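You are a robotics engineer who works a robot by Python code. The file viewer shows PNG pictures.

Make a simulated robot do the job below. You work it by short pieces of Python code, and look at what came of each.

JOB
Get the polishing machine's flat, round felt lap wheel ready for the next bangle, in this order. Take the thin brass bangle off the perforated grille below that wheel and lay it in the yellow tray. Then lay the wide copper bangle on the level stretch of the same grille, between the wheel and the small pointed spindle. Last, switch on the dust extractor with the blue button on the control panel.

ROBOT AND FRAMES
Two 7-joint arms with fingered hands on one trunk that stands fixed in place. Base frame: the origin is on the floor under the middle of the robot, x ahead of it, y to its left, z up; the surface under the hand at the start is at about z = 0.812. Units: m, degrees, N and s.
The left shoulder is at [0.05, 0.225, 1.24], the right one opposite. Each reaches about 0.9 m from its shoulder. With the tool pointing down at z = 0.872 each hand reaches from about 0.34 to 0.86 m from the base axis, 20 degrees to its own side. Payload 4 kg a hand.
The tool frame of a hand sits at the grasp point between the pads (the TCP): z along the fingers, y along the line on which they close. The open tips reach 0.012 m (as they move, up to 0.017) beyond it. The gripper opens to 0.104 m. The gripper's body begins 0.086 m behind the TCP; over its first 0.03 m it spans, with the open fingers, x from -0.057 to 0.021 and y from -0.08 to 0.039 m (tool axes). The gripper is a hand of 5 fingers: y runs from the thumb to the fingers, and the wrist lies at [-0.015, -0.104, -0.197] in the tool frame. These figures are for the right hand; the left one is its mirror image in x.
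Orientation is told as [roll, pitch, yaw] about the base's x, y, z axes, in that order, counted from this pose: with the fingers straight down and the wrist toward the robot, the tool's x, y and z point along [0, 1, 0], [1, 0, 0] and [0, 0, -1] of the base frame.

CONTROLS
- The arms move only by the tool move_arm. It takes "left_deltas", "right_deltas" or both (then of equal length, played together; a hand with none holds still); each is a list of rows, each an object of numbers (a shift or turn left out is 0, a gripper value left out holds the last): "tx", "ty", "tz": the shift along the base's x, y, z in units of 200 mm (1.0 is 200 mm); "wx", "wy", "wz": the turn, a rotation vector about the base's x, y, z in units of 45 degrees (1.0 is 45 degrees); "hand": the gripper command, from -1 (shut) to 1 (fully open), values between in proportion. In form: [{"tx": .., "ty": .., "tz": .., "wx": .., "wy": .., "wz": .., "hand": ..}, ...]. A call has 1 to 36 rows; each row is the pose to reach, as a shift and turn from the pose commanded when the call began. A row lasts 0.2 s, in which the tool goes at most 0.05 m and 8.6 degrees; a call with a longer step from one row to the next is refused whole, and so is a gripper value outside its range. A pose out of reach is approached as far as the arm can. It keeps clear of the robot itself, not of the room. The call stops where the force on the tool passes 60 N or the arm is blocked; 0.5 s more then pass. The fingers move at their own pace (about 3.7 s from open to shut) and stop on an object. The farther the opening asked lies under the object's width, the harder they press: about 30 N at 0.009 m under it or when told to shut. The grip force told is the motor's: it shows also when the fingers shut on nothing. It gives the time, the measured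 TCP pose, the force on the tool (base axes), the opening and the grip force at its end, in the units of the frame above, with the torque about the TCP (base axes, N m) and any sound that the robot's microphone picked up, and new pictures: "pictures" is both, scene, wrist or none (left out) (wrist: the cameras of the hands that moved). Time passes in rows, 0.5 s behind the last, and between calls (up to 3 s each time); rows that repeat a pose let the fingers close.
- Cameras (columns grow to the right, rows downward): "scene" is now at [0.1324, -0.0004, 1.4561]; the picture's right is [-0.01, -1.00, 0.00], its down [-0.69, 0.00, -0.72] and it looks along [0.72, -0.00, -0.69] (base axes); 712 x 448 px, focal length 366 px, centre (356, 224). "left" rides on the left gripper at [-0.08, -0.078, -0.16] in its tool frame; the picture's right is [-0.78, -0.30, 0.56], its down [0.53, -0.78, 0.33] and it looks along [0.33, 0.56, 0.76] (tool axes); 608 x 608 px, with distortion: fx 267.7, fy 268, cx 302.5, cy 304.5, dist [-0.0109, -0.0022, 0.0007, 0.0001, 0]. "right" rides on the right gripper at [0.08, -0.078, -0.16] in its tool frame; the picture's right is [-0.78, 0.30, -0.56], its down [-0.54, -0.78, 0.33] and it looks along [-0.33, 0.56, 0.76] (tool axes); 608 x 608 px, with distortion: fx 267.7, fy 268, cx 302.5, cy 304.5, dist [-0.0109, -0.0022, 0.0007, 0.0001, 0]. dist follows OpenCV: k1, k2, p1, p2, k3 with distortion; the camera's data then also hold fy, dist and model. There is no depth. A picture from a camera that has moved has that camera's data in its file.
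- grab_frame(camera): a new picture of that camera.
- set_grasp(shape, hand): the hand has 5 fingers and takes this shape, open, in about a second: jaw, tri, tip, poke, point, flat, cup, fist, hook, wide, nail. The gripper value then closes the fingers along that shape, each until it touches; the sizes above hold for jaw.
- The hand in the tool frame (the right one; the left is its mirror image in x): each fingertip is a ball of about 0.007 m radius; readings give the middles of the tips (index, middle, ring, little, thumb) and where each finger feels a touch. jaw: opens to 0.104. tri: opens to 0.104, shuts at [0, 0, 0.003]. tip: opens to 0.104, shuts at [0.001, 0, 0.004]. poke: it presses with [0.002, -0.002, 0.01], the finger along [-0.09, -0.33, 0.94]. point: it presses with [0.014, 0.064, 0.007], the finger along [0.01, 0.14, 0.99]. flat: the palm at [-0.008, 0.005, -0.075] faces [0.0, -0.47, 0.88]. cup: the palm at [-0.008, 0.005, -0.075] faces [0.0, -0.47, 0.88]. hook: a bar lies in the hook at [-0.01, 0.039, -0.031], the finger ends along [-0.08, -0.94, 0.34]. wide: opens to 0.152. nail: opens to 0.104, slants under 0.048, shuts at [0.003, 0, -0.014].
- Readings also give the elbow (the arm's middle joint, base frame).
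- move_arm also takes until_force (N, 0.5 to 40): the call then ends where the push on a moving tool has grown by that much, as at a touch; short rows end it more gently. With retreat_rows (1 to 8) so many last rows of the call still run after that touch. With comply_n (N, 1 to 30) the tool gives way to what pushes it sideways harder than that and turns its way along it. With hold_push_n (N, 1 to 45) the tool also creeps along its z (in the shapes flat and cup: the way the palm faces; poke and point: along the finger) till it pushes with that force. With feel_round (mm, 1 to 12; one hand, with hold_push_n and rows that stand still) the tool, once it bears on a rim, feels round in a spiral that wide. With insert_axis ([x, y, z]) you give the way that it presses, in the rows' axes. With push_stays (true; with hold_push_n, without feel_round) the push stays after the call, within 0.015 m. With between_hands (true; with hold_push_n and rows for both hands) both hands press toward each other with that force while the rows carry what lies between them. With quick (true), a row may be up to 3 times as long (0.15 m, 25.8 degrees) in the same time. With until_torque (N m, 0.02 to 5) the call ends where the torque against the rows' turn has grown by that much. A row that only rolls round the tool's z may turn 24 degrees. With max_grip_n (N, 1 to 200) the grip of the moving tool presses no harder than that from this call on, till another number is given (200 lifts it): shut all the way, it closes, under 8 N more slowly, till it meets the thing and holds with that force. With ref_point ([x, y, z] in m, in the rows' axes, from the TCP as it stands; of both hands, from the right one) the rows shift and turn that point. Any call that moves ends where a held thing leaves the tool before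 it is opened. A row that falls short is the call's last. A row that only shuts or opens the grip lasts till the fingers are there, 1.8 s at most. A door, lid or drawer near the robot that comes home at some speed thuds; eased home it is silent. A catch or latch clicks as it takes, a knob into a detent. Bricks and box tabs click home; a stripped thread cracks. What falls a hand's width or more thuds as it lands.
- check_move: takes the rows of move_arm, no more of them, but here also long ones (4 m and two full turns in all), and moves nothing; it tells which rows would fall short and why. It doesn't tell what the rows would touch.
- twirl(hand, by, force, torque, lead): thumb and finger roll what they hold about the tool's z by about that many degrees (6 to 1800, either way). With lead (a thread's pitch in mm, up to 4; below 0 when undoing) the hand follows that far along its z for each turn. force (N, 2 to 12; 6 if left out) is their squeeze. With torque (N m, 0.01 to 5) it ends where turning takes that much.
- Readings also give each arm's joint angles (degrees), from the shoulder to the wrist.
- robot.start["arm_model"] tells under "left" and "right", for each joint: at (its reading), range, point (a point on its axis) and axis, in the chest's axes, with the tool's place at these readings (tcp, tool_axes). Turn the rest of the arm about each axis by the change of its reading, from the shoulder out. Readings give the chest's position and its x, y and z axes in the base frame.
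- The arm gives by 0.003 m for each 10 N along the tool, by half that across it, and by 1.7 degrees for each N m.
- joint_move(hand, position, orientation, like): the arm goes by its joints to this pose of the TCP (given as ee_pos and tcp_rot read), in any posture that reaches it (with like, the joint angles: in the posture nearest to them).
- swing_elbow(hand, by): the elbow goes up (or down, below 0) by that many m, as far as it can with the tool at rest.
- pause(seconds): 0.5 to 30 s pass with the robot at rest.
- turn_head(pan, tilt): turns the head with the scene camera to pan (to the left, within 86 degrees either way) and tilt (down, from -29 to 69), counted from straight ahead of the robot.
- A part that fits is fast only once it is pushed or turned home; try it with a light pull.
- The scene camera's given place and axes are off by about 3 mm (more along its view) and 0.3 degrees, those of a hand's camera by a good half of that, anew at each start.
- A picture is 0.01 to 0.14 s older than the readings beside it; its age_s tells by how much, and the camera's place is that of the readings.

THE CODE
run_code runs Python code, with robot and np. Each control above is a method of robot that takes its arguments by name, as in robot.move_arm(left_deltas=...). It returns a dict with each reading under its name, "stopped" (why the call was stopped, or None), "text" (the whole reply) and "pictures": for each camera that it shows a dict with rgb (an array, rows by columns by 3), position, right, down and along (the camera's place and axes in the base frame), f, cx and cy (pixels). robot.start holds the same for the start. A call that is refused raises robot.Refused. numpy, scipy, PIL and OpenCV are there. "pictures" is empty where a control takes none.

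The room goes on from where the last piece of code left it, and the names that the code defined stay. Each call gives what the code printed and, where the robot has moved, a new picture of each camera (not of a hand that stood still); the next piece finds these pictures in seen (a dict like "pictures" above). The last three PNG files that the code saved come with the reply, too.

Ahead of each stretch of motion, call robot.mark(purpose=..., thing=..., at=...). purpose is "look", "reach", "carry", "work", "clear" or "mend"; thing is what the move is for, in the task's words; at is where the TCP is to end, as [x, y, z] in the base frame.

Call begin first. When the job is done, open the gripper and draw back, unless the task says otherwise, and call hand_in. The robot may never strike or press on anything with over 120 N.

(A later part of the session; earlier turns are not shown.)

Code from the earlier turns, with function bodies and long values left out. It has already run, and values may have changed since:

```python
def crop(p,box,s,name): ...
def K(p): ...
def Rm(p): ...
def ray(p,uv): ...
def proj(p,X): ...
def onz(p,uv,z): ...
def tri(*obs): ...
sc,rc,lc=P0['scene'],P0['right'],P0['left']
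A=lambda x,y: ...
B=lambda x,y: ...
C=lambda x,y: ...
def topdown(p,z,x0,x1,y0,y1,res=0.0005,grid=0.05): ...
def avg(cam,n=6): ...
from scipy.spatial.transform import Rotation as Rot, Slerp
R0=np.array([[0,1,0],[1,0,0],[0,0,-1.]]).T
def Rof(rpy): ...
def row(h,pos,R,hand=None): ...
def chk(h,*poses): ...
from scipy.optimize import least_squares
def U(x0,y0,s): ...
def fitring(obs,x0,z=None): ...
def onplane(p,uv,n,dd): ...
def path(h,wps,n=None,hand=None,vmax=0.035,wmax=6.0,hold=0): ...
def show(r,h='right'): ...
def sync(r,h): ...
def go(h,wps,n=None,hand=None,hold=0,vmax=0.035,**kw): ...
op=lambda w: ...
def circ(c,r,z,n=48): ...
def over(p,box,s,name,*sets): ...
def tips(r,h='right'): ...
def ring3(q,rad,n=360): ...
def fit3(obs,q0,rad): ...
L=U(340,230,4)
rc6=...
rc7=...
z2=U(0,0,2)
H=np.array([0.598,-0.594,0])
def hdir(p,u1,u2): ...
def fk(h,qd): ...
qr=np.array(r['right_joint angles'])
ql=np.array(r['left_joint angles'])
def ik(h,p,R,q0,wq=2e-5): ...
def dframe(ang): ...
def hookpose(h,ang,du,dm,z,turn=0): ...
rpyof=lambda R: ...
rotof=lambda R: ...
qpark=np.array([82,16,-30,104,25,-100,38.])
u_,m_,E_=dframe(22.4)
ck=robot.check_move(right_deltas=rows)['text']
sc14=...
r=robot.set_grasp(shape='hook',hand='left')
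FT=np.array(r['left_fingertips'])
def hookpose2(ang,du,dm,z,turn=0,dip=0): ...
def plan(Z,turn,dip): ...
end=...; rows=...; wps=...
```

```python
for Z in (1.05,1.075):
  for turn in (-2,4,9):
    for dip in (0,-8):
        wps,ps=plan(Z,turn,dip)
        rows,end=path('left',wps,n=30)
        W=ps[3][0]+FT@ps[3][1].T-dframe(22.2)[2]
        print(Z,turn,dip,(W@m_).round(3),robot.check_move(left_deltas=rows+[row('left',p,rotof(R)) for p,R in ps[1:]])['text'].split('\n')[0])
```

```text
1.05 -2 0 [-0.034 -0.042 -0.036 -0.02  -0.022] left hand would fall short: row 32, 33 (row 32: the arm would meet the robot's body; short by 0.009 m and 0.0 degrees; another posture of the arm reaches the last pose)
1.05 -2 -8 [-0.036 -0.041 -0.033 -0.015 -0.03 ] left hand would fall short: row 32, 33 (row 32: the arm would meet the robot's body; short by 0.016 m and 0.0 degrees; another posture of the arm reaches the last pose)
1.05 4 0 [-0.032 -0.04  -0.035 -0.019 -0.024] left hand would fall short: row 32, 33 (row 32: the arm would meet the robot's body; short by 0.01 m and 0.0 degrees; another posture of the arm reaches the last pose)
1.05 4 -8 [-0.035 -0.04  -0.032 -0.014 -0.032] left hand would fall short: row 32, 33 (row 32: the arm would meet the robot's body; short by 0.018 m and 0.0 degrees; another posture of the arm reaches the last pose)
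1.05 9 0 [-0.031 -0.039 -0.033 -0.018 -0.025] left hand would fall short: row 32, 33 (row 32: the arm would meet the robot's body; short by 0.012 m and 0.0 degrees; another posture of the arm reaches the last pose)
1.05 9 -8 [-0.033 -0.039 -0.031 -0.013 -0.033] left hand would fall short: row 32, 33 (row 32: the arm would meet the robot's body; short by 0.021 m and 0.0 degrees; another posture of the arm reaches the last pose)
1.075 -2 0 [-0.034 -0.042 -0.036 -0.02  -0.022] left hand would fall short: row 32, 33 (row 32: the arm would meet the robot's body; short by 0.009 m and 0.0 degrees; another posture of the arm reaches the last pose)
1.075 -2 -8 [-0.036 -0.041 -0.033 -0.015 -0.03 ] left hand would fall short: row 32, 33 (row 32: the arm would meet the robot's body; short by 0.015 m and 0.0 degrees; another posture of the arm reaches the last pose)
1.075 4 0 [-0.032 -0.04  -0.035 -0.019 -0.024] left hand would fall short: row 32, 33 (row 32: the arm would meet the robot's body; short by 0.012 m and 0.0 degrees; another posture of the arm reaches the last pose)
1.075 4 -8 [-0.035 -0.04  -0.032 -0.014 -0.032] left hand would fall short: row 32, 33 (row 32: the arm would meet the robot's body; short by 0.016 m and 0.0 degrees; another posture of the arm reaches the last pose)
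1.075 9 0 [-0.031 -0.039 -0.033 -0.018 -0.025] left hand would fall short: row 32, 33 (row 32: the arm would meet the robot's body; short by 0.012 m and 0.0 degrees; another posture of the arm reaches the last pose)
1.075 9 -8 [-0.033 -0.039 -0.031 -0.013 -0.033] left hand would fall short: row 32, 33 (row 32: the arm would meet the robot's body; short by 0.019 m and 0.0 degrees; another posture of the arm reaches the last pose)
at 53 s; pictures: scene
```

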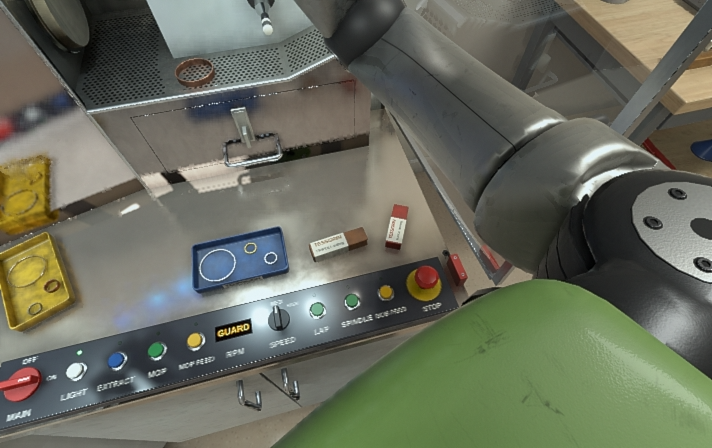

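```python
Z=1.06; turn=-3
wps,ps=plan(Z,turn,0)
for nn in (26,28,30):
    rows,end=path('left',wps,n=nn)
    Pp=np.array([[0,0,0]]+[[x['tx'],x['ty'],x['tz']] for x in rows])*0.2
    Rr=Rot.from_rotvec(np.array([[0,0,0]]+[[x['wx'],x['wy'],x['wz']] for x in rows])*45,degrees=True)
    st=np.linalg.norm(np.diff(Pp,axis=0),axis=1).max(); an=np.degrees((Rr[1:]*Rr[:-1].inv()).magnitude()).max(); print(nn,st,an)
nn=int(np.ceil(30*max(st/0.049,an/8.4))); print(nn)
rows,end=path('left',wps,n=nn)
ck=robot.check_move(left_deltas=rows)['text']; print(ck)
camz=[(p+R.as_matrix()@R0@np.array([-0.08,-0.078,-0.16])) for p,R in wps]; print(np.array(camz))
if ck.startswith('every'):
    robot.mark(purpose="mend",thing="side guard that the forearm pushed open",at=list(end[0]))
    r=go('left',wps,n=nn)
    lc15=avg('left',6)
    edge=np.array([E_+[0,0,z] for z in np.arange(0.82,1.4,0.02)])
    over(lc15,(0,0,608,608),2,'a.png',edge,edge-0.01*m_,tips(r,'left'))
    print(robot.check_move(left_deltas=[row('left',p,rotof(R)) for p,R in ps[1:]])['text'])
```

```text
26 0.05331022704462979 10.618884382826701
28 0.049568801154902975 9.85856787134425
30 0.0461987535211862 9.199447073287969
33
every row is in reach
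left fingertips at the last pose, as now bent (base frame): [[0.137, -0.336, 1.042], [0.133, -0.343, 1.061], [0.137, -0.339, 1.078], [0.143, -0.323, 1.097], [0.117, -0.314, 1.0]]
[[ 0.4561  0.0832  1.277 ]
 [ 0.4176  0.0007  1.1819]
 [ 0.3612 -0.0638  1.0921]
 [ 0.2961 -0.1189  1.0188]
 [ 0.2176 -0.1717  0.97  ]]
stopped: None
clock: 60.4
left_ee_pos: [0.1733, -0.3444, 1.0499]
left_tcp_rot: [89.7, 0.2, -168.5]
left_wrist_force: [-0.1, -0.1, 0.9]
left_moment: [-0.01, 0.0, 0.01]
left_opening: 0.0398
left_grip_force: 0.2
left_shape: hook
left_fingertips: [[-0.0081, 0.0328, -0.0166], [0.0108, 0.038, -0.0102], [0.0277, 0.0315, -0.0161], [0.0461, 0.021, -0.0311], [-0.0489, 0.0475, -0.0416]]
left_joint angles: [63.1, -4.8, -102.0, 106.9, 1.3, 0.8, -29.7]
left_elbow: [0.3606, 0.1784, 1.0786]
left joints allow a turn about the tool's z of: [50.0, -90.0]
left hand would fall short: row 2, 3 (row 2: the arm would meet the robot's body; short by 0.009 m and 0.0 degrees; another posture of the arm reaches the last pose)
left fingertips at the last pose, as now bent (base frame): [[0.141, -0.316, 1.042], [0.138, -0.322, 1.061], [0.143, -0.315, 1.078], [0.152, -0.3, 1.096], [0.124, -0.292, 1.001]]
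at 60 s; pictures: scene, left, a.png
```

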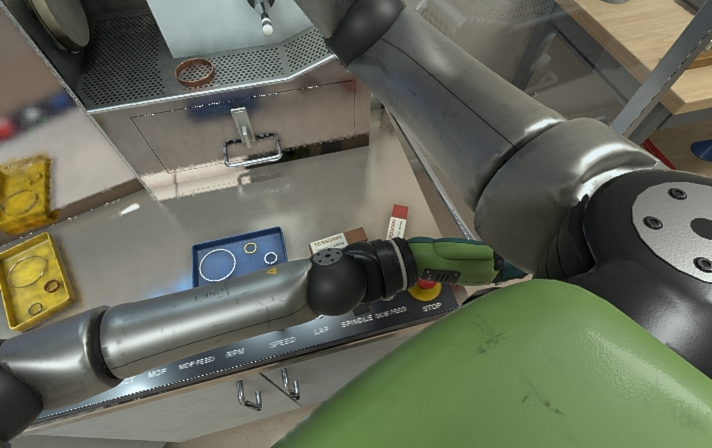

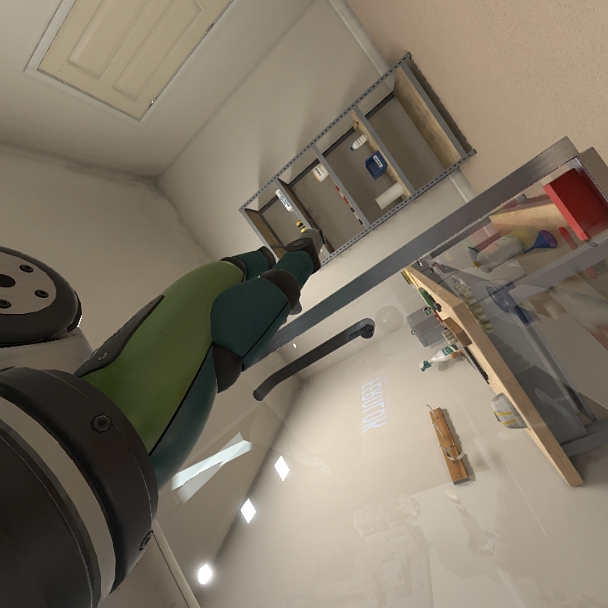

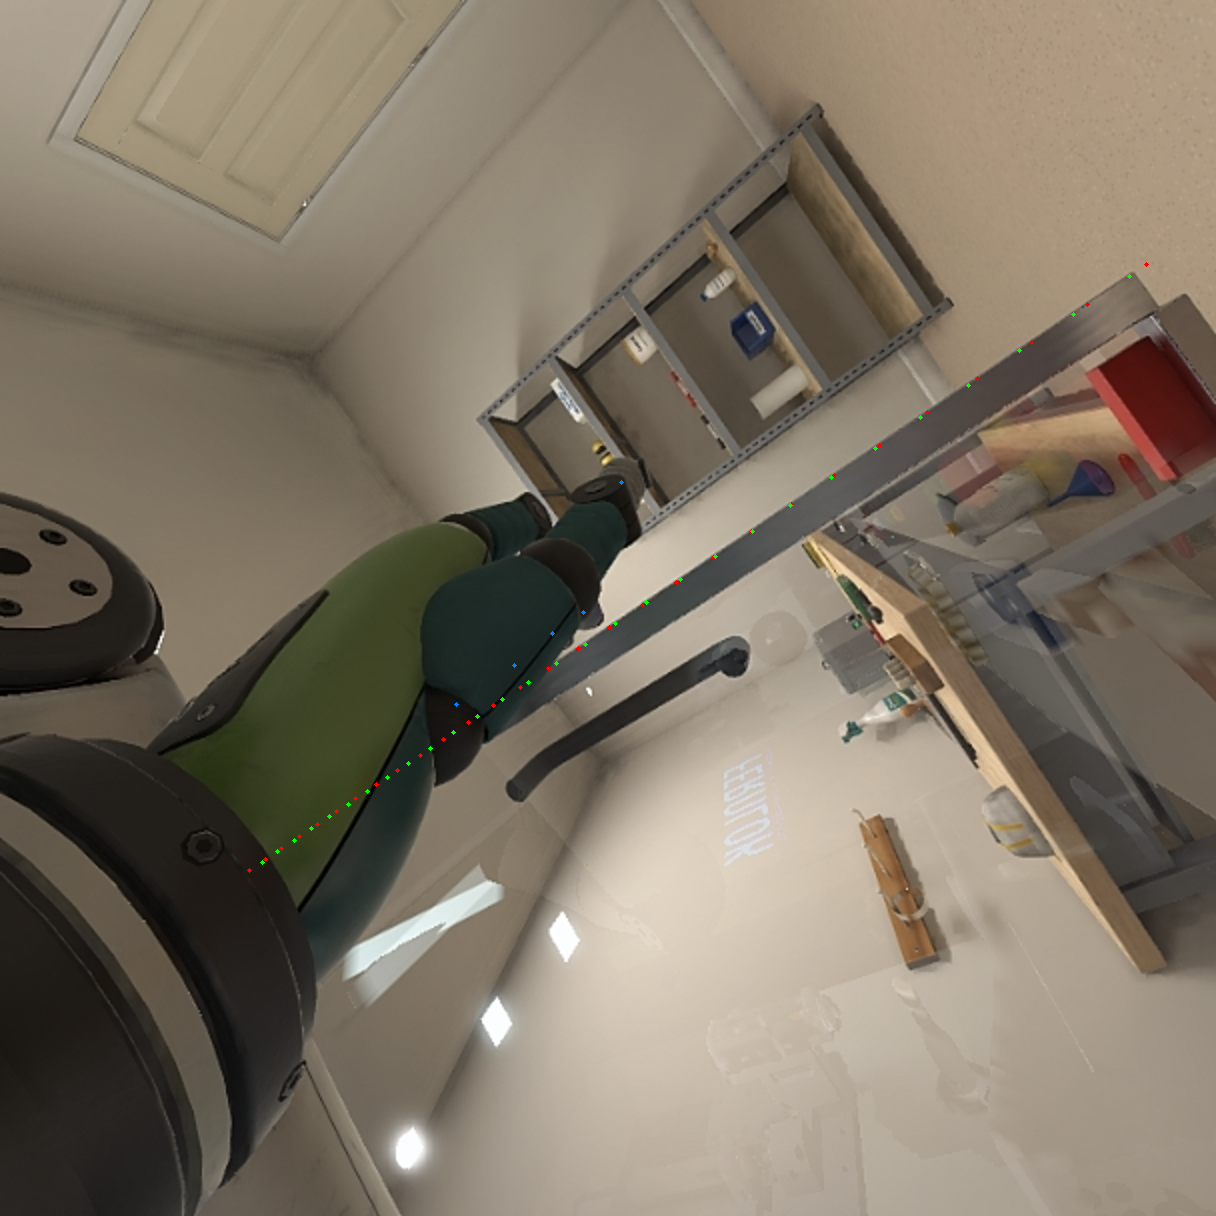

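```python
y7=U(400,200,7)
X,er=tri((lc15,z2(1135,272)),(sc14,y7(675,595))); print(X,er,(X-E_)@u_,(X-E_)@m_)
for u in [(735,660),(517,792)]: X=onplane(lc15,z2(*u),m_,m_@H-0.007); print('handle',X,(X-E_)@u_)
r=robot.swing_elbow(hand='left',by=-0.04); show(r,'left')
FT=np.array(r['left_fingertips'])
def plan2(Z,turn,dip,dm):
    return [hookpose2(22.2,du,d_,Z,turn,dip) for du,d_ in ((-0.038,0.05),(-0.038,dm),(-0.001,dm))]+[hookpose2(27.6,0,0.0,Z,turn,dip),hookpose2(27.6,-0.038,-0.02,Z,turn,dip),hookpose2(27.6,-0.038,0.05,Z,turn,dip)]
for dip in (0,4,8):
    ps=plan2(Z,turn,dip,-0.022)
    W=ps[2][0]+FT@ps[2][1].T-E_
    print(dip,(W@u_).round(3),(W@m_).round(3),robot.check_move(left_deltas=[row('left',p,rotof(R)) for p,R in ps])['text'].split('\n')[0])
```

```text
[ 0.1222 -0.402   0.8225] [array([0.1, 3.2]), array([0.2, 1.2])] 0.0019490041414027878 -0.0038435238808195147
handle [ 0.1619 -0.4218  1.0192] 0.0461694898284009
handle [ 0.1634 -0.4224  1.1632] 0.047820511292761596
stopped: None
clock: 62.6
left_ee_pos: [0.1733, -0.3447, 1.0497]
left_tcp_rot: [89.8, 0.1, -168.4]
left_wrist_force: [-0.3, -0.7, 0.0]
left_moment: [-0.02, 0.0, -0.01]
left_opening: 0.0398
left_grip_force: 0.0
left_shape: hook
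left_fingertips: [[-0.0081, 0.0328, -0.0166], [0.0108, 0.038, -0.0102], [0.0277, 0.0315, -0.0161], [0.0461, 0.021, -0.0311], [-0.0489, 0.0475, -0.0416]]
left_joint angles: [54.7, -3.5, -95.9, 106.8, -87.6, 8.7, 53.2]
left_elbow: [0.3358, 0.1863, 1.0347]
0 [ 0.02   0.02   0.022  0.022 -0.006] [-0.037 -0.045 -0.037 -0.019 -0.025] left hand would fall short: row 2, 3 (row 2: the arm would meet the robot's body; short by 0.024 m and 0.0 degrees; another posture of the arm reaches the last pose)
4 [ 0.02   0.02   0.022  0.022 -0.006] [-0.036 -0.045 -0.038 -0.021 -0.021] left hand would fall short: row 2, 3 (row 2: the arm would meet the robot's body; short by 0.024 m and 0.0 degrees; another posture of the arm reaches the last pose)
8 [ 0.02   0.02   0.022  0.022 -0.006] [-0.035 -0.045 -0.039 -0.024 -0.017] left hand would fall short: row 2, 3 (row 2: the arm would meet the robot's body; short by 0.024 m and 0.0 degrees; another posture of the arm reaches the last pose)
at 63 s; pictures: scene
```

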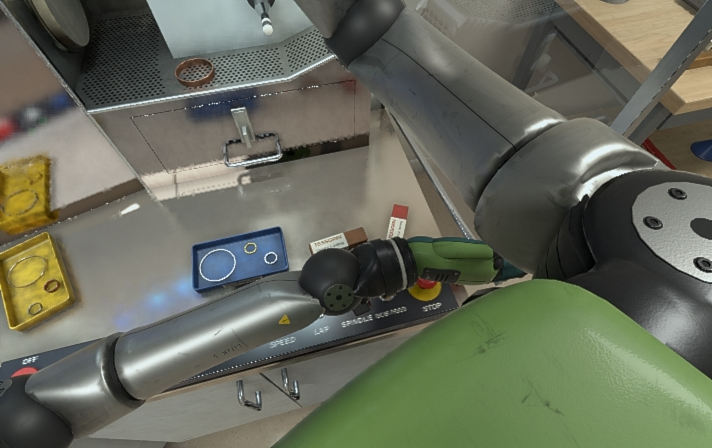

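```python
r=robot.swing_elbow(hand='left',by=0.075); show(r,'left')
for turn in (-3,2):
 for dip in (0,6,12):
    ps=plan2(Z,turn,dip,-0.019)
    W=ps[2][0]+FT@ps[2][1].T-E_
    print(turn,dip,(W@u_).round(3),(W@m_).round(3),robot.check_move(left_deltas=[row('left',p,rotof(R)) for p,R in ps])['text'].split('\n')[0])
```

```text
stopped: None
clock: 64.3
left_ee_pos: [0.1743, -0.3457, 1.0501]
left_tcp_rot: [89.8, 0.1, -168.4]
left_wrist_force: [0.4, 1.0, -0.4]
left_moment: [0.0, 0.03, 0.0]
left_opening: 0.0398
left_grip_force: 0.0
left_shape: hook
left_fingertips: [[-0.0081, 0.0328, -0.0166], [0.0108, 0.038, -0.0102], [0.0277, 0.0315, -0.0161], [0.0461, 0.021, -0.0311], [-0.0489, 0.0475, -0.0416]]
left_joint angles: [62.2, -4.6, -101.4, 107.0, -45.9, 1.0, 16.9]
left_elbow: [0.3519, 0.1818, 1.0716]
left hand out of reach, approached as far as the arm can: row 1
-3 0 [ 0.02   0.02   0.022  0.022 -0.006] [-0.034 -0.042 -0.034 -0.016 -0.022] left hand would fall short: row 2, 3 (row 2: the arm would meet the robot's body; short by 0.007 m and 0.0 degrees; another posture of the arm reaches the last pose)
-3 6 [ 0.02   0.02   0.022  0.022 -0.006] [-0.032 -0.042 -0.036 -0.019 -0.016] left hand would fall short: row 2, 3 (row 2: the arm would meet the robot's body; short by 0.013 m and 0.0 degrees; another posture of the arm reaches the last pose)
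-3 12 [ 0.02   0.02   0.022  0.022 -0.006] [-0.03  -0.042 -0.037 -0.023 -0.01 ] left hand would fall short: row 2, 3 (row 2: the arm would meet the robot's body; short by 0.024 m and 0.0 degrees; another posture of the arm reaches the last pose)
2 0 [ 0.021  0.021  0.022  0.021 -0.006] [-0.033 -0.041 -0.033 -0.014 -0.023] left hand would fall short: row 2, 3 (row 2: the arm would meet the robot's body; short by 0.007 m and 0.0 degrees; another posture of the arm reaches the last pose)
2 6 [ 0.021  0.021  0.022  0.021 -0.006] [-0.031 -0.041 -0.034 -0.018 -0.017] left hand would fall short: row 2, 3 (row 2: the arm would meet the robot's body; short by 0.015 m and 0.0 degrees; another posture of the arm reaches the last pose)
2 12 [ 0.021  0.021  0.022  0.021 -0.006] [-0.029 -0.041 -0.036 -0.022 -0.011] left hand would fall short: row 2, 3 (row 2: the arm would meet the robot's body; short by 0.028 m and 0.0 degrees; another posture of the arm reaches the last pose)
at 64 s; pictures: scene
```

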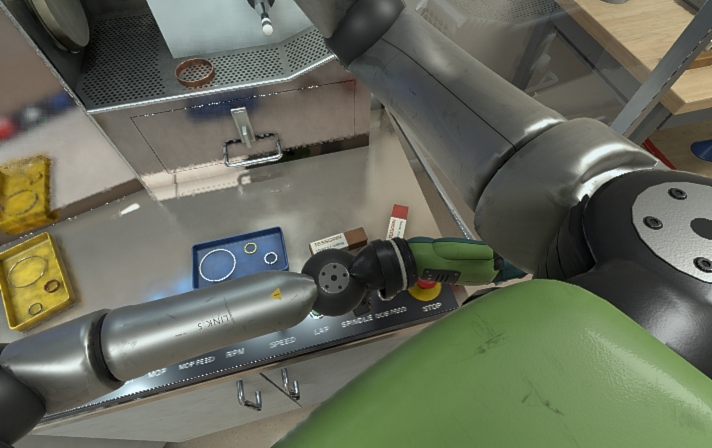

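```python
qn=np.array(r['left_joint angles'])
def ik1(p,R,q0,q1):
    def res(q):
        a_,b_,_=fk('left',q); return np.r_[a_-p,0.2*Rot.from_matrix(b_@R.T).as_rotvec(),1e-3*(q[0]-q1),1e-6*(q-q0)]
    s=least_squares(res,q0); return s.x
for turn in (-3,2):
  for q1 in (58,62,66,69):
    print(turn,[ik1(*hookpose2(22.2,du,dm,Z,turn,0),np.array([q1,-18,-105,95,-60,-8,35.]),q1).round(1)[[0,1,2,4,5,6]] for du,dm in ((-0.038,-0.012),(-0.038,-0.02))])
ps=plan2(Z,0,0,-0.02)
qt=ik1(*ps[0],np.array([70,-10,-108,103,-60,-8,35.]),71); print(qt,fk('left',qt)[2][3])
for s_ in np.linspace(0,1,6):
    p,R,_=fk('left',qn+(qt-qn)*s_); W=p+FT@R.T-E_; print((W@u_).round(3),(W@m_).round(3),p[2].round(3))
```

```text
-3 [array([  58. ,  -19. , -101.8,   37.7,   -2.1,  -67.8]), array([  58. ,  -20.3, -102.1,   32.8,   -1.8,  -62.6])]
-3 [array([  62. ,  -19.9, -104.3,  -58. ,   -3.2,   31.6]), array([  62. ,  -21.2, -104.5,  -61.4,   -3.4,   35.4])]
-3 [array([  66. ,  -20.9, -106.7,  -73.5,   -7. ,   50.7]), array([  66. ,  -22.3, -106.9,  -74.5,   -7.2,   52.1])]
-3 [array([  69. ,  -21.8, -108.5,  -76.2,  -10. ,   56.2]), array([  69. ,  -23.2, -108.7,  -76.7,  -10.2,   57.2])]
2 [array([  58. ,  -18.9, -103.4,  -17.5,   -9.3,  -12.8]), array([  58. ,  -20.2, -103.6,  -19. ,   -9.3,  -10.9])]
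2 [array([  62. ,  -19.9, -105.7,  -34.8,  -11.1,    8.2]), array([  62. ,  -21.2, -105.9,  -35.8,  -11.2,    9.6])]
2 [array([  66. ,  -21. , -108. ,  -45.7,  -13.8,   22.9]), array([  66. ,  -22.4, -108.2,  -46.3,  -13.9,   23.9])]
2 [array([  69. ,  -22. , -109.6,  -50.9,  -16.1,   30.9]), array([  69. ,  -23.3, -109.8,  -51.2,  -16.2,   31.8])]
[  71.      -11.9773 -109.3998  106.0696  -61.3963  -13.7492   39.8916] [0.3685 0.1333 1.1227]
[-0.009 -0.01  -0.007 -0.007 -0.035] [0.064 0.055 0.064 0.082 0.076] 1.05
[-0.009 -0.01  -0.008 -0.008 -0.036] [0.057 0.049 0.057 0.075 0.07 ] 1.049
[-0.01  -0.01  -0.008 -0.009 -0.036] [0.051 0.043 0.051 0.069 0.063] 1.048
[-0.011 -0.012 -0.01  -0.01  -0.038] [0.045 0.037 0.045 0.063 0.057] 1.048
[-0.013 -0.014 -0.012 -0.013 -0.04 ] [0.04  0.032 0.04  0.058 0.052] 1.049
[-0.017 -0.017 -0.015 -0.016 -0.043] [0.035 0.027 0.036 0.054 0.046] 1.05
at 64 s; pictures: none, as the robot has not moved
```

```python
import re
print(robot.check_move(left_deltas=[row('left',p,rotof(R)) for p,R in plan2(Z,0,0,-0.02)[:2]])['text'].split('\n')[0])
out=[]
for Zt in (1.01,1.04,1.09):
  for turn in (-10,0,10):
    for dip in (0,8,16):
        ps=plan2(Zt,turn,dip,0); W=ps[2][0]+FT@ps[2][1].T-E_
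        dm=-0.018-(W@m_)[:4].max()
        ps=plan2(Zt,turn,dip,dm)
        t=robot.check_move(left_deltas=[row('left',p,rotof(R)) for p,R in ps[:3]])['text'].split('\n')[0]
        print(Zt,turn,dip,round(dm,3),t[27:])
```

```text
left hand would fall short: row 2 (row 2: the arm would meet the robot's body; short by 0.009 m and 0.0 degrees; no clear posture reaches the last pose from here)
1.01 -10 0 -0.02  row 2, 3 (row 2: the arm would meet the robot's body; short by 0.023 m and 0.0 degrees; no clear posture reaches the last pose from here)
1.01 -10 8 -0.014  row 2, 3 (row 2: the arm would meet the robot's body; short by 0.012 m and 0.0 degrees; no clear posture reaches the last pose from here)
1.01 -10 16 -0.009  row 2, 3 (row 2: the arm would meet the robot's body; short by 0.019 m and 0.0 degrees; no clear posture reaches the last pose from here)
1.01 0 0 -0.022  row 2, 3 (row 2: the arm would meet the robot's body; short by 0.012 m and 0.0 degrees; no clear posture reaches the last pose from here)
1.01 0 8 -0.017  row 2, 3 (row 2: the arm would meet the robot's body; short by 0.012 m and 0.0 degrees; no clear posture reaches the last pose from here)
1.01 0 16 -0.012  row 2, 3 (row 2: the arm would meet the robot's body; short by 0.01 m and 0.0 degrees; no clear posture reaches the last pose from here; it does with the tool turned by [-14.0, -3.0, -2.0] degrees about the base axes)
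1.01 10 0 -0.024  row 2, 3 (row 2: the arm would meet the robot's body; short by 0.017 m and 0.0 degrees; no clear posture reaches the last pose from here)
1.01 10 8 -0.019  row 2, 3 (row 2: the arm would meet the robot's body; short by 0.02 m and 0.0 degrees; no clear posture reaches the last pose from here)
1.01 10 16 -0.014  row 2, 3 (row 2: the arm would meet the robot's body; short by 0.054 m and 0.0 degrees; no clear posture reaches the last pose from here; it does with the tool turned by [-8.0, -1.0, -12.0] degrees about the base axes)
1.04 -10 0 -0.02  row 2, 3 (row 2: the arm would meet the robot's body; short by 0.019 m and 0.0 degrees; no clear posture reaches the last pose from here)
1.04 -10 8 -0.014  row 2, 3 (row 2: the arm would meet the robot's body; short by 0.011 m and 0.0 degrees; no clear posture reaches the last pose from here)
1.04 -10 16 -0.009  row 2, 3 (row 2: the arm would meet the robot's body; short by 0.019 m and 0.0 degrees; no clear posture reaches the last pose from here)
1.04 0 0 -0.022  row 2, 3 (row 2: the arm would meet the robot's body; short by 0.011 m and 0.0 degrees; no clear posture reaches the last pose from here)
1.04 0 8 -0.017  row 2, 3 (row 2: the arm would meet the robot's body; short by 0.016 m and 0.0 degrees; no clear posture reaches the last pose from here)
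1.04 0 16 -0.012  row 2, 3 (row 2: the arm would meet the robot's body; short by 0.01 m and 0.0 degrees; no clear posture reaches the last pose from here; it does with the tool turned by [-14.0, -3.0, -2.0] degrees about the base axes)
1.04 10 0 -0.024  row 2, 3 (row 2: the arm would meet the robot's body; short by 0.017 m and 0.0 degrees; no clear posture reaches the last pose from here)
1.04 10 8 -0.019  row 2, 3 (row 2: the arm would meet the robot's body; short by 0.023 m and 0.0 degrees; no clear posture reaches the last pose from here; it does with the tool turned by [-9.0, -3.0, -12.0] degrees about the base axes)
1.04 10 16 -0.014  row 2, 3 (row 2: the arm would meet the robot's body; short by 0.056 m and 0.0 degrees; no clear posture reaches the last pose from here; it does with the tool turned by [-13.0, -6.0, -3.0] degrees about the base axes)
1.09 -10 0 -0.02  row 2, 3 (row 2: the arm would meet the robot's body; short by 0.013 m and 0.0 degrees; no clear posture reaches the last pose from here)
1.09 -10 8 -0.014  row 2, 3 (row 2: the arm would meet the robot's body; short by 0.009 m and 0.0 degrees; no clear posture reaches the last pose from here)
1.09 -10 16 -0.009  row 2, 3 (row 2: the arm would meet the other arm; short by 0.029 m and 0.0 degrees; no clear posture reaches the last pose from here; it does with the tool turned by [-15.0, -1.0, -2.0] degrees about the base axes)
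1.09 0 0 -0.022  row 2, 3 (row 2: the arm would meet the robot's body; short by 0.011 m and 0.0 degrees; no clear posture reaches the last pose from here)
1.09 0 8 -0.017  row 2, 3 (row 2: the arm would meet the robot's body; short by 0.016 m and 0.0 degrees; no clear posture reaches the last pose from here)
1.09 0 16 -0.012  row 2, 3 (row 2: the arm would meet the robot's body; short by 0.029 m and 0.0 degrees; no clear posture reaches the last pose from here; it does with the tool turned by [-14.0, -3.0, -2.0] degrees about the base axes)
1.09 10 0 -0.024  row 2, 3 (row 2: the arm would meet the robot's body; short by 0.02 m and 0.0 degrees; no clear posture reaches the last pose from here; it does with the tool turned by [0.0, 0.0, -15.0] degrees about the base axes)
1.09 10 8 -0.019  row 2, 3 (row 2: the arm would meet the robot's body; short by 0.028 m and 0.0 degrees; no clear posture reaches the last pose from here; it does with the tool turned by [-9.0, -3.0, -12.0] degrees about the base axes)
1.09 10 16 -0.014  row 2, 3 (row 2: the arm would meet the robot's body; short by 0.056 m and 0.0 degrees; no clear posture reaches the last pose from here; it does with the tool turned by [-13.0, -6.0, -3.0] degrees about the base axes)
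at 64 s; pictures: scene
```

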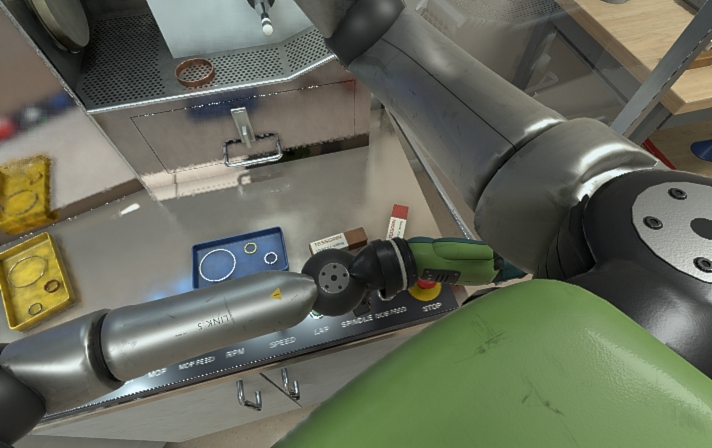

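```python
def hookpose3(ang,du,dm,z=1.06,turn=0,roll=15):
    u,mm,E=dframe(ang); Rz=Rot.from_rotvec(-mm*np.radians(roll))*Rot.from_euler('z',turn,degrees=True)
    a_=Rz.apply(-mm); p_=Rz.apply(u)
    R=np.stack([np.cross(a_,p_),0.6*a_-0.8*p_,0.8*a_+0.6*p_],1)
    bar=E+u*(0.008+du)+mm*(dm-0.005)+[0,0,z]
    return bar-R@np.array([0.01,0.039,-0.031]),rotof(R)
for u in [(1133,273),(810,492),(600,630)]: X=onplane(lc15,z2(*u),m_,m_@H-0.005); print((X-E_)@u_,X[2])
ps=[hookpose3(22.2,-0.04,0.05,roll=8),hookpose3(22.2,-0.04,-0.009),hookpose3(22.2,-0.018,-0.009),hookpose3(27.6,-0.018,0.005)]
for p,R in ps:
    W=p+FT@(R.as_matrix()@R0).T-E_; print((W@u_).round(3),(W@m_).round(3))
rows,end=path('left',ps[:2],n=10)
ck=robot.check_move(left_deltas=rows+[row('left',*x) for x in ps[2:]])['text']; print(ck)
if ck.startswith('every'):
    robot.mark(purpose="mend",thing="side guard that the forearm pushed open",at=list(ps[2][0]))
    r=go('left',ps[:2],n=10,until_force=3)
    lc16=avg('left',6)
    over(lc16,(200,160,450,410),4,'a.png',edge,edge-0.01*m_,tips(r,'left'))
    W=tips(r,'left')-E_; print((W@u_).round(4),(W@m_).round(4))
```

```text
-0.0001264008995947261 0.8214247340313839
0.0002317552097396839 0.9508547880295714
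-0.001285437780984534 1.0667589060079428
[-0.016 -0.019 -0.02  -0.023 -0.037] [0.035 0.027 0.036 0.054 0.046]
[-0.014 -0.019 -0.022 -0.027 -0.029] [-0.024 -0.032 -0.023 -0.005 -0.013]
[ 0.008  0.003 -0.    -0.005 -0.007] [-0.024 -0.032 -0.023 -0.005 -0.012]
[ 0.009  0.003  0.001 -0.002 -0.005] [0.038 0.03  0.039 0.058 0.051]
every row is in reach
left fingertips at the last pose, as now bent (base frame): [[0.144, -0.367, 1.046], [0.137, -0.372, 1.065], [0.138, -0.363, 1.082], [0.142, -0.345, 1.099], [0.136, -0.35, 1.0]]
stopped: None
clock: 68.6
left_ee_pos: [0.1331, -0.4221, 1.0632]
left_tcp_rot: [98.7, 11.8, -164.4]
left_wrist_force: [-0.3, 1.0, 0.1]
left_moment: [-0.01, 0.01, 0.0]
left_opening: 0.0398
left_grip_force: 0.0
left_shape: hook
left_fingertips: [[-0.0081, 0.0328, -0.0166], [0.0108, 0.038, -0.0102], [0.0277, 0.0315, -0.0161], [0.0461, 0.021, -0.0311], [-0.0489, 0.0475, -0.0416]]
left_joint angles: [61.9, -19.4, -104.6, 97.5, -30.5, -8.3, -10.9]
left_elbow: [0.3346, 0.0866, 1.0828]
left joints allow a turn about the tool's z of: [0.0, -10.0]
[-0.0133 -0.0183 -0.021  -0.0263 -0.0289] [-0.0247 -0.033  -0.0245 -0.0063 -0.0134]
at 69 s; pictures: scene, left, a.png
```

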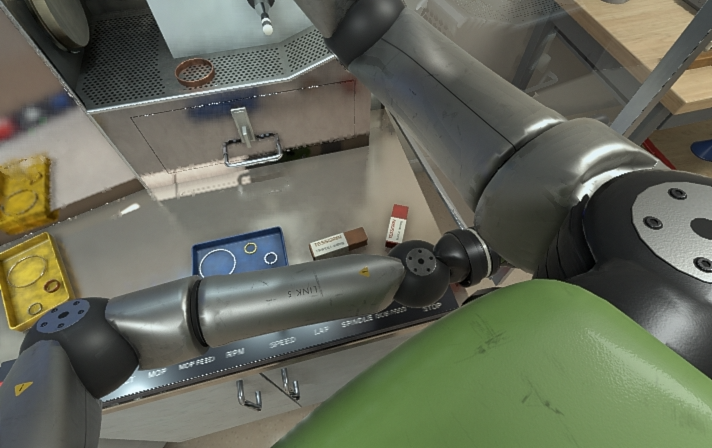

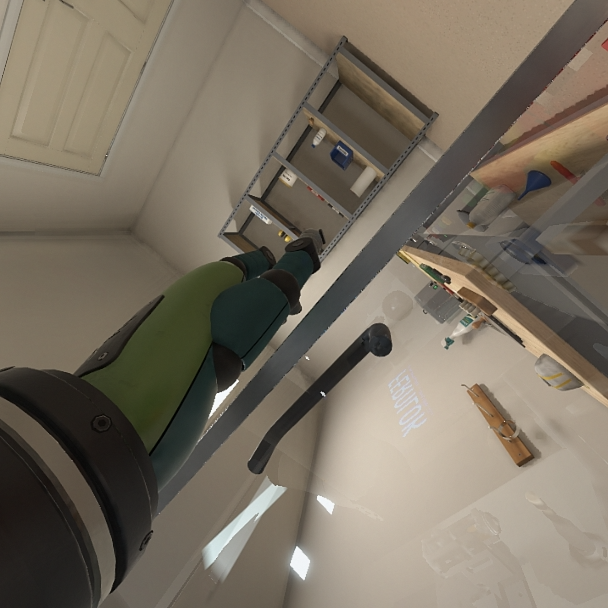

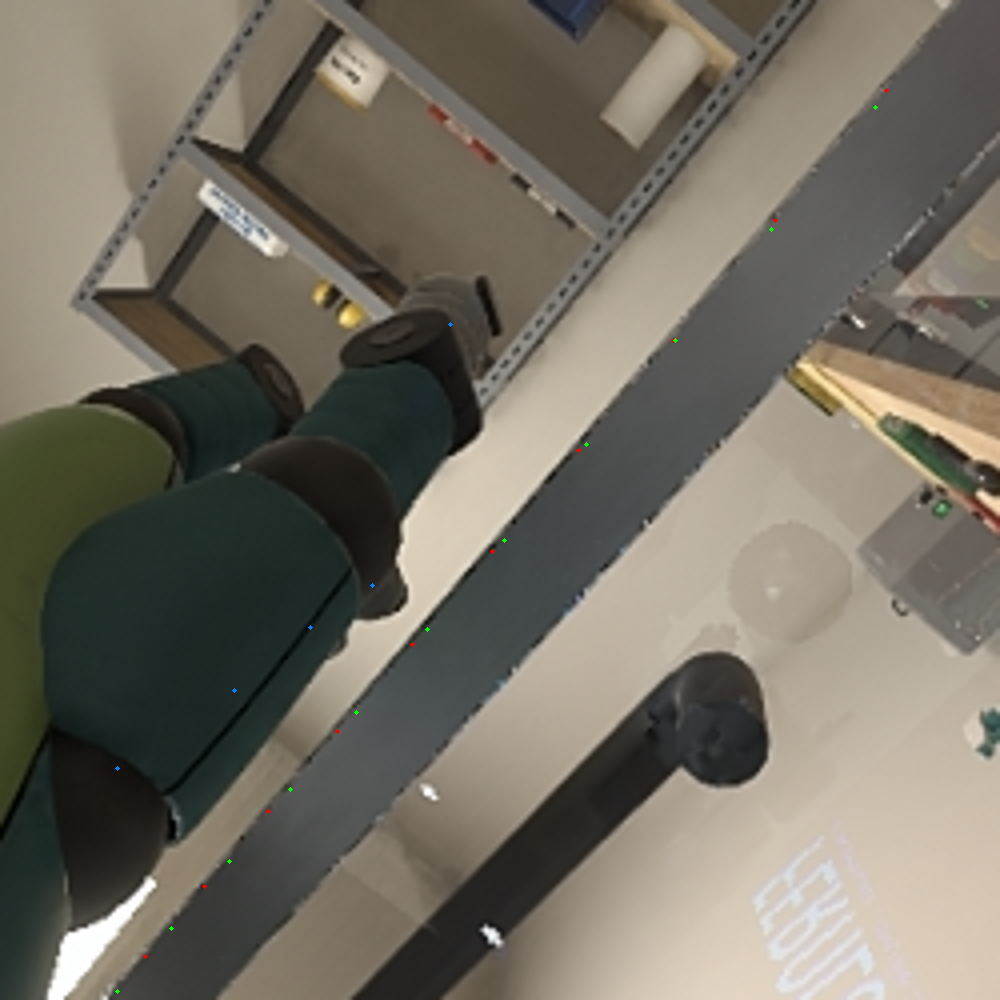

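```python
r=go('left',[hookpose3(22.2,-0.0215,-0.009)],n=5,until_force=3,pictures='wrist')
W=tips(r,'left')-E_; print((W@u_).round(4),(W@m_).round(4))
crop(r['pictures']['left'],(200,160,450,410),3,'a.png')
du=-0.04+((W@u_)[0]+0.0133); print('du',du)
if (W@u_)[0]>0.001:
    wp=[hookpose3(a_,du,-0.001) for a_ in (23,25.5,28.3)]
    robot.mark(purpose="mend",thing="side guard that the forearm pushed open",at=list(hookpose3(27.5,du,-0.001)[0]))
    r=go('left',wp,n=14,until_force=7,pictures='both')
    u2,m2,E2=dframe(27.5); W=tips(r,'left')-E2; print((W@u2).round(4),(W@m2).round(4))
    crop(r['pictures']['left'],(200,160,450,410),3,'b.png')
```

```text
stopped: None
clock: 70.0
left_ee_pos: [0.1492, -0.4278, 1.0621]
left_tcp_rot: [99.0, 12.0, -164.5]
left_wrist_force: [-1.6, 0.4, -0.1]
left_moment: [0.07, 0.11, -0.01]
left_opening: 0.0398
left_grip_force: 0.1
left_shape: hook
left_fingertips: [[-0.0081, 0.0328, -0.0166], [0.0108, 0.038, -0.0102], [0.0277, 0.0315, -0.0161], [0.0461, 0.021, -0.0311], [-0.048, 0.0488, -0.0412]]
left_touch: [-, -, -, -, [-0.0461, 0.0308, -0.0435]]
left_joint angles: [61.3, -19.1, -103.1, 94.7, -31.1, -4.7, -11.0]
left_elbow: [0.3319, 0.0915, 1.0786]
left joints allow a turn about the tool's z of: [0.0, -10.0]
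[ 0.0039 -0.0013 -0.0041 -0.0094 -0.0125] [-0.0238 -0.0321 -0.0235 -0.0052 -0.0136]
du -0.022841193511983417
stopped: stopped in row 8 (left hand): the force on the tool changed by as much as was asked; the commanded pose now lies on the row's line, as far along as the tool got
clock: 72.2
left_ee_pos: [0.1549, -0.4026, 1.062]
left_tcp_rot: [98.4, 11.6, -166.7]
left_wrist_force: [-1.5, 0.8, -0.3]
left_moment: [0.05, 0.05, 0.04]
left_opening: 0.0398
left_grip_force: 0.1
left_shape: hook
left_fingertips: [[-0.0081, 0.0328, -0.0166], [0.0108, 0.038, -0.0102], [0.0277, 0.0315, -0.0161], [0.0461, 0.021, -0.0311], [-0.0498, 0.0484, -0.0422]]
left_touch: [-, -, -, -, [-0.0378, 0.0098, -0.0562]]
left_joint angles: [62.3, -14.7, -102.6, 98.8, -30.7, -2.1, -10.7]
left_elbow: [0.3428, 0.1155, 1.0788]
left joints allow a turn about the tool's z of: [20.0, -30.0]
heard: click
stopped in row 8 (left hand): the force on the tool changed by as much as was asked; the commanded pose now lies on the row's line, as far along as the tool got
[ 0.0009 -0.0036 -0.0066 -0.0127 -0.0164] [-0.0429 -0.0515 -0.0432 -0.0253 -0.0324]
at 72 s; pictures: scene, left, a.png, b.png
```

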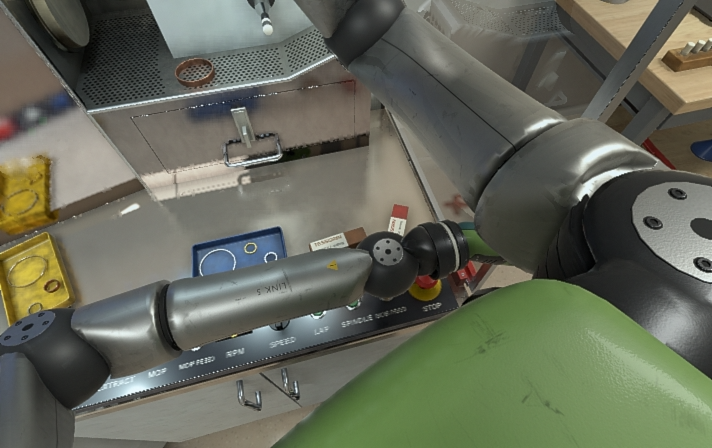

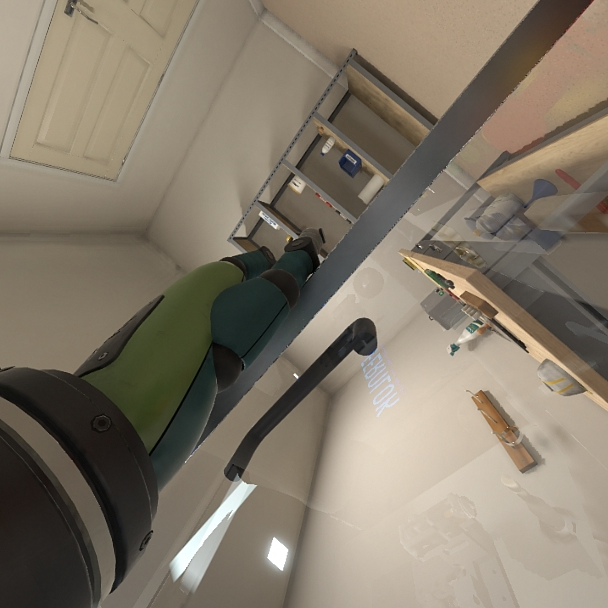

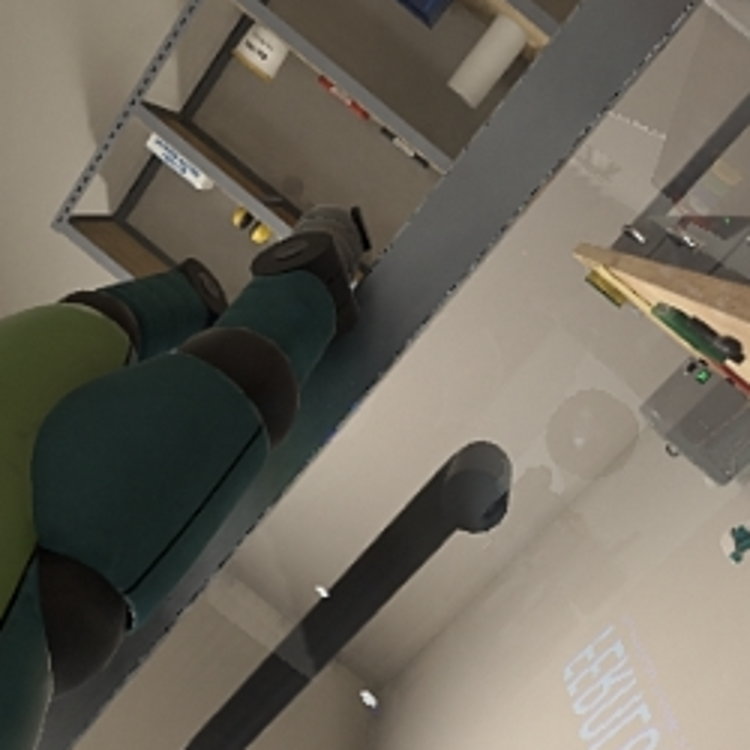

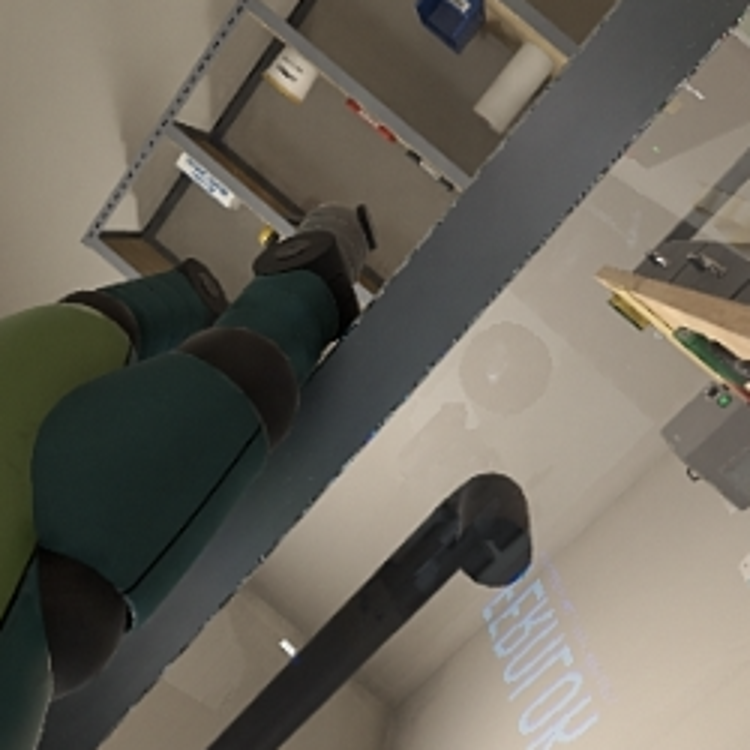

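```python
sc17=avg('scene',6)
def edgepts(ang):
    u,mm,E=dframe(ang); return np.vstack([[E+[0,0,z] for z in np.arange(1.1,1.4,0.01)],[H-u*s_+[0,0,0.82] for s_ in np.arange(0,0.5,0.02)]])
over(sc17,(360,0,712,300),3,'a.png',edgepts(22.2),edgepts(27.4))
crop(rc6,(0,370,140,600),5,'b.png')
print(tri((lc,L(732,792)),(sc,C(436,610)),(sc14,z2(231,720))))
print(tri((lc,L(963,827)),(sc,C(549,670)),(sc14,z2(311,700)),(rc6,(78,542))))
print(tri((lc,L(963,827)),(rc6,(78,542)),(rc7,(73,541))))
print('lamps',tri((lc,L(725,706)),(rc6,(62,380)),(sc14,z2(239,686))),tri((lc,L(947,731)),(rc6,(147,475)),(sc14,z2(317,666))))
print('panel corners',tri((lc,L(231,846)),(sc,C(55,557))),tri((lc,L(535,684)),(sc,C(372,512))))
crop(sc14,(60,330,180,390),10,'c.png')
```

```text
(array([0.445 , 0.1537, 0.8408]), [array([ 1.1, -2. ]), array([-0.3,  1.8]), array([-2.1,  0.5])])
(array([0.4152, 0.1008, 0.845 ]), [array([ 2.6, -0.3]), array([-0.9,  2. ]), array([-2.8,  1.1]), array([10.9, -7.7])])
(array([0.4168, 0.1053, 0.8631]), [array([1. , 0.1]), array([-3.5,  0.9]), array([ 1.6, -2.8])])
lamps (array([0.4682, 0.1409, 0.8328]), [array([1.3, 0.4]), array([ 6.9, -3.5]), array([-1.3,  1.8])]) (array([0.4403, 0.0866, 0.8334]), [array([2.3, 0.5]), array([ 5.2, -6. ]), array([-1.2,  2. ])])
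panel corners (array([0.4767, 0.3362, 0.837 ]), [array([ 0.6, -0.6]), array([-0.9,  0.2])]) (array([0.4973, 0.1941, 0.8394]), [array([ 0.7, -0.9]), array([-1. ,  0.4])])
at 72 s; pictures: a.png, b.png, c.png
```

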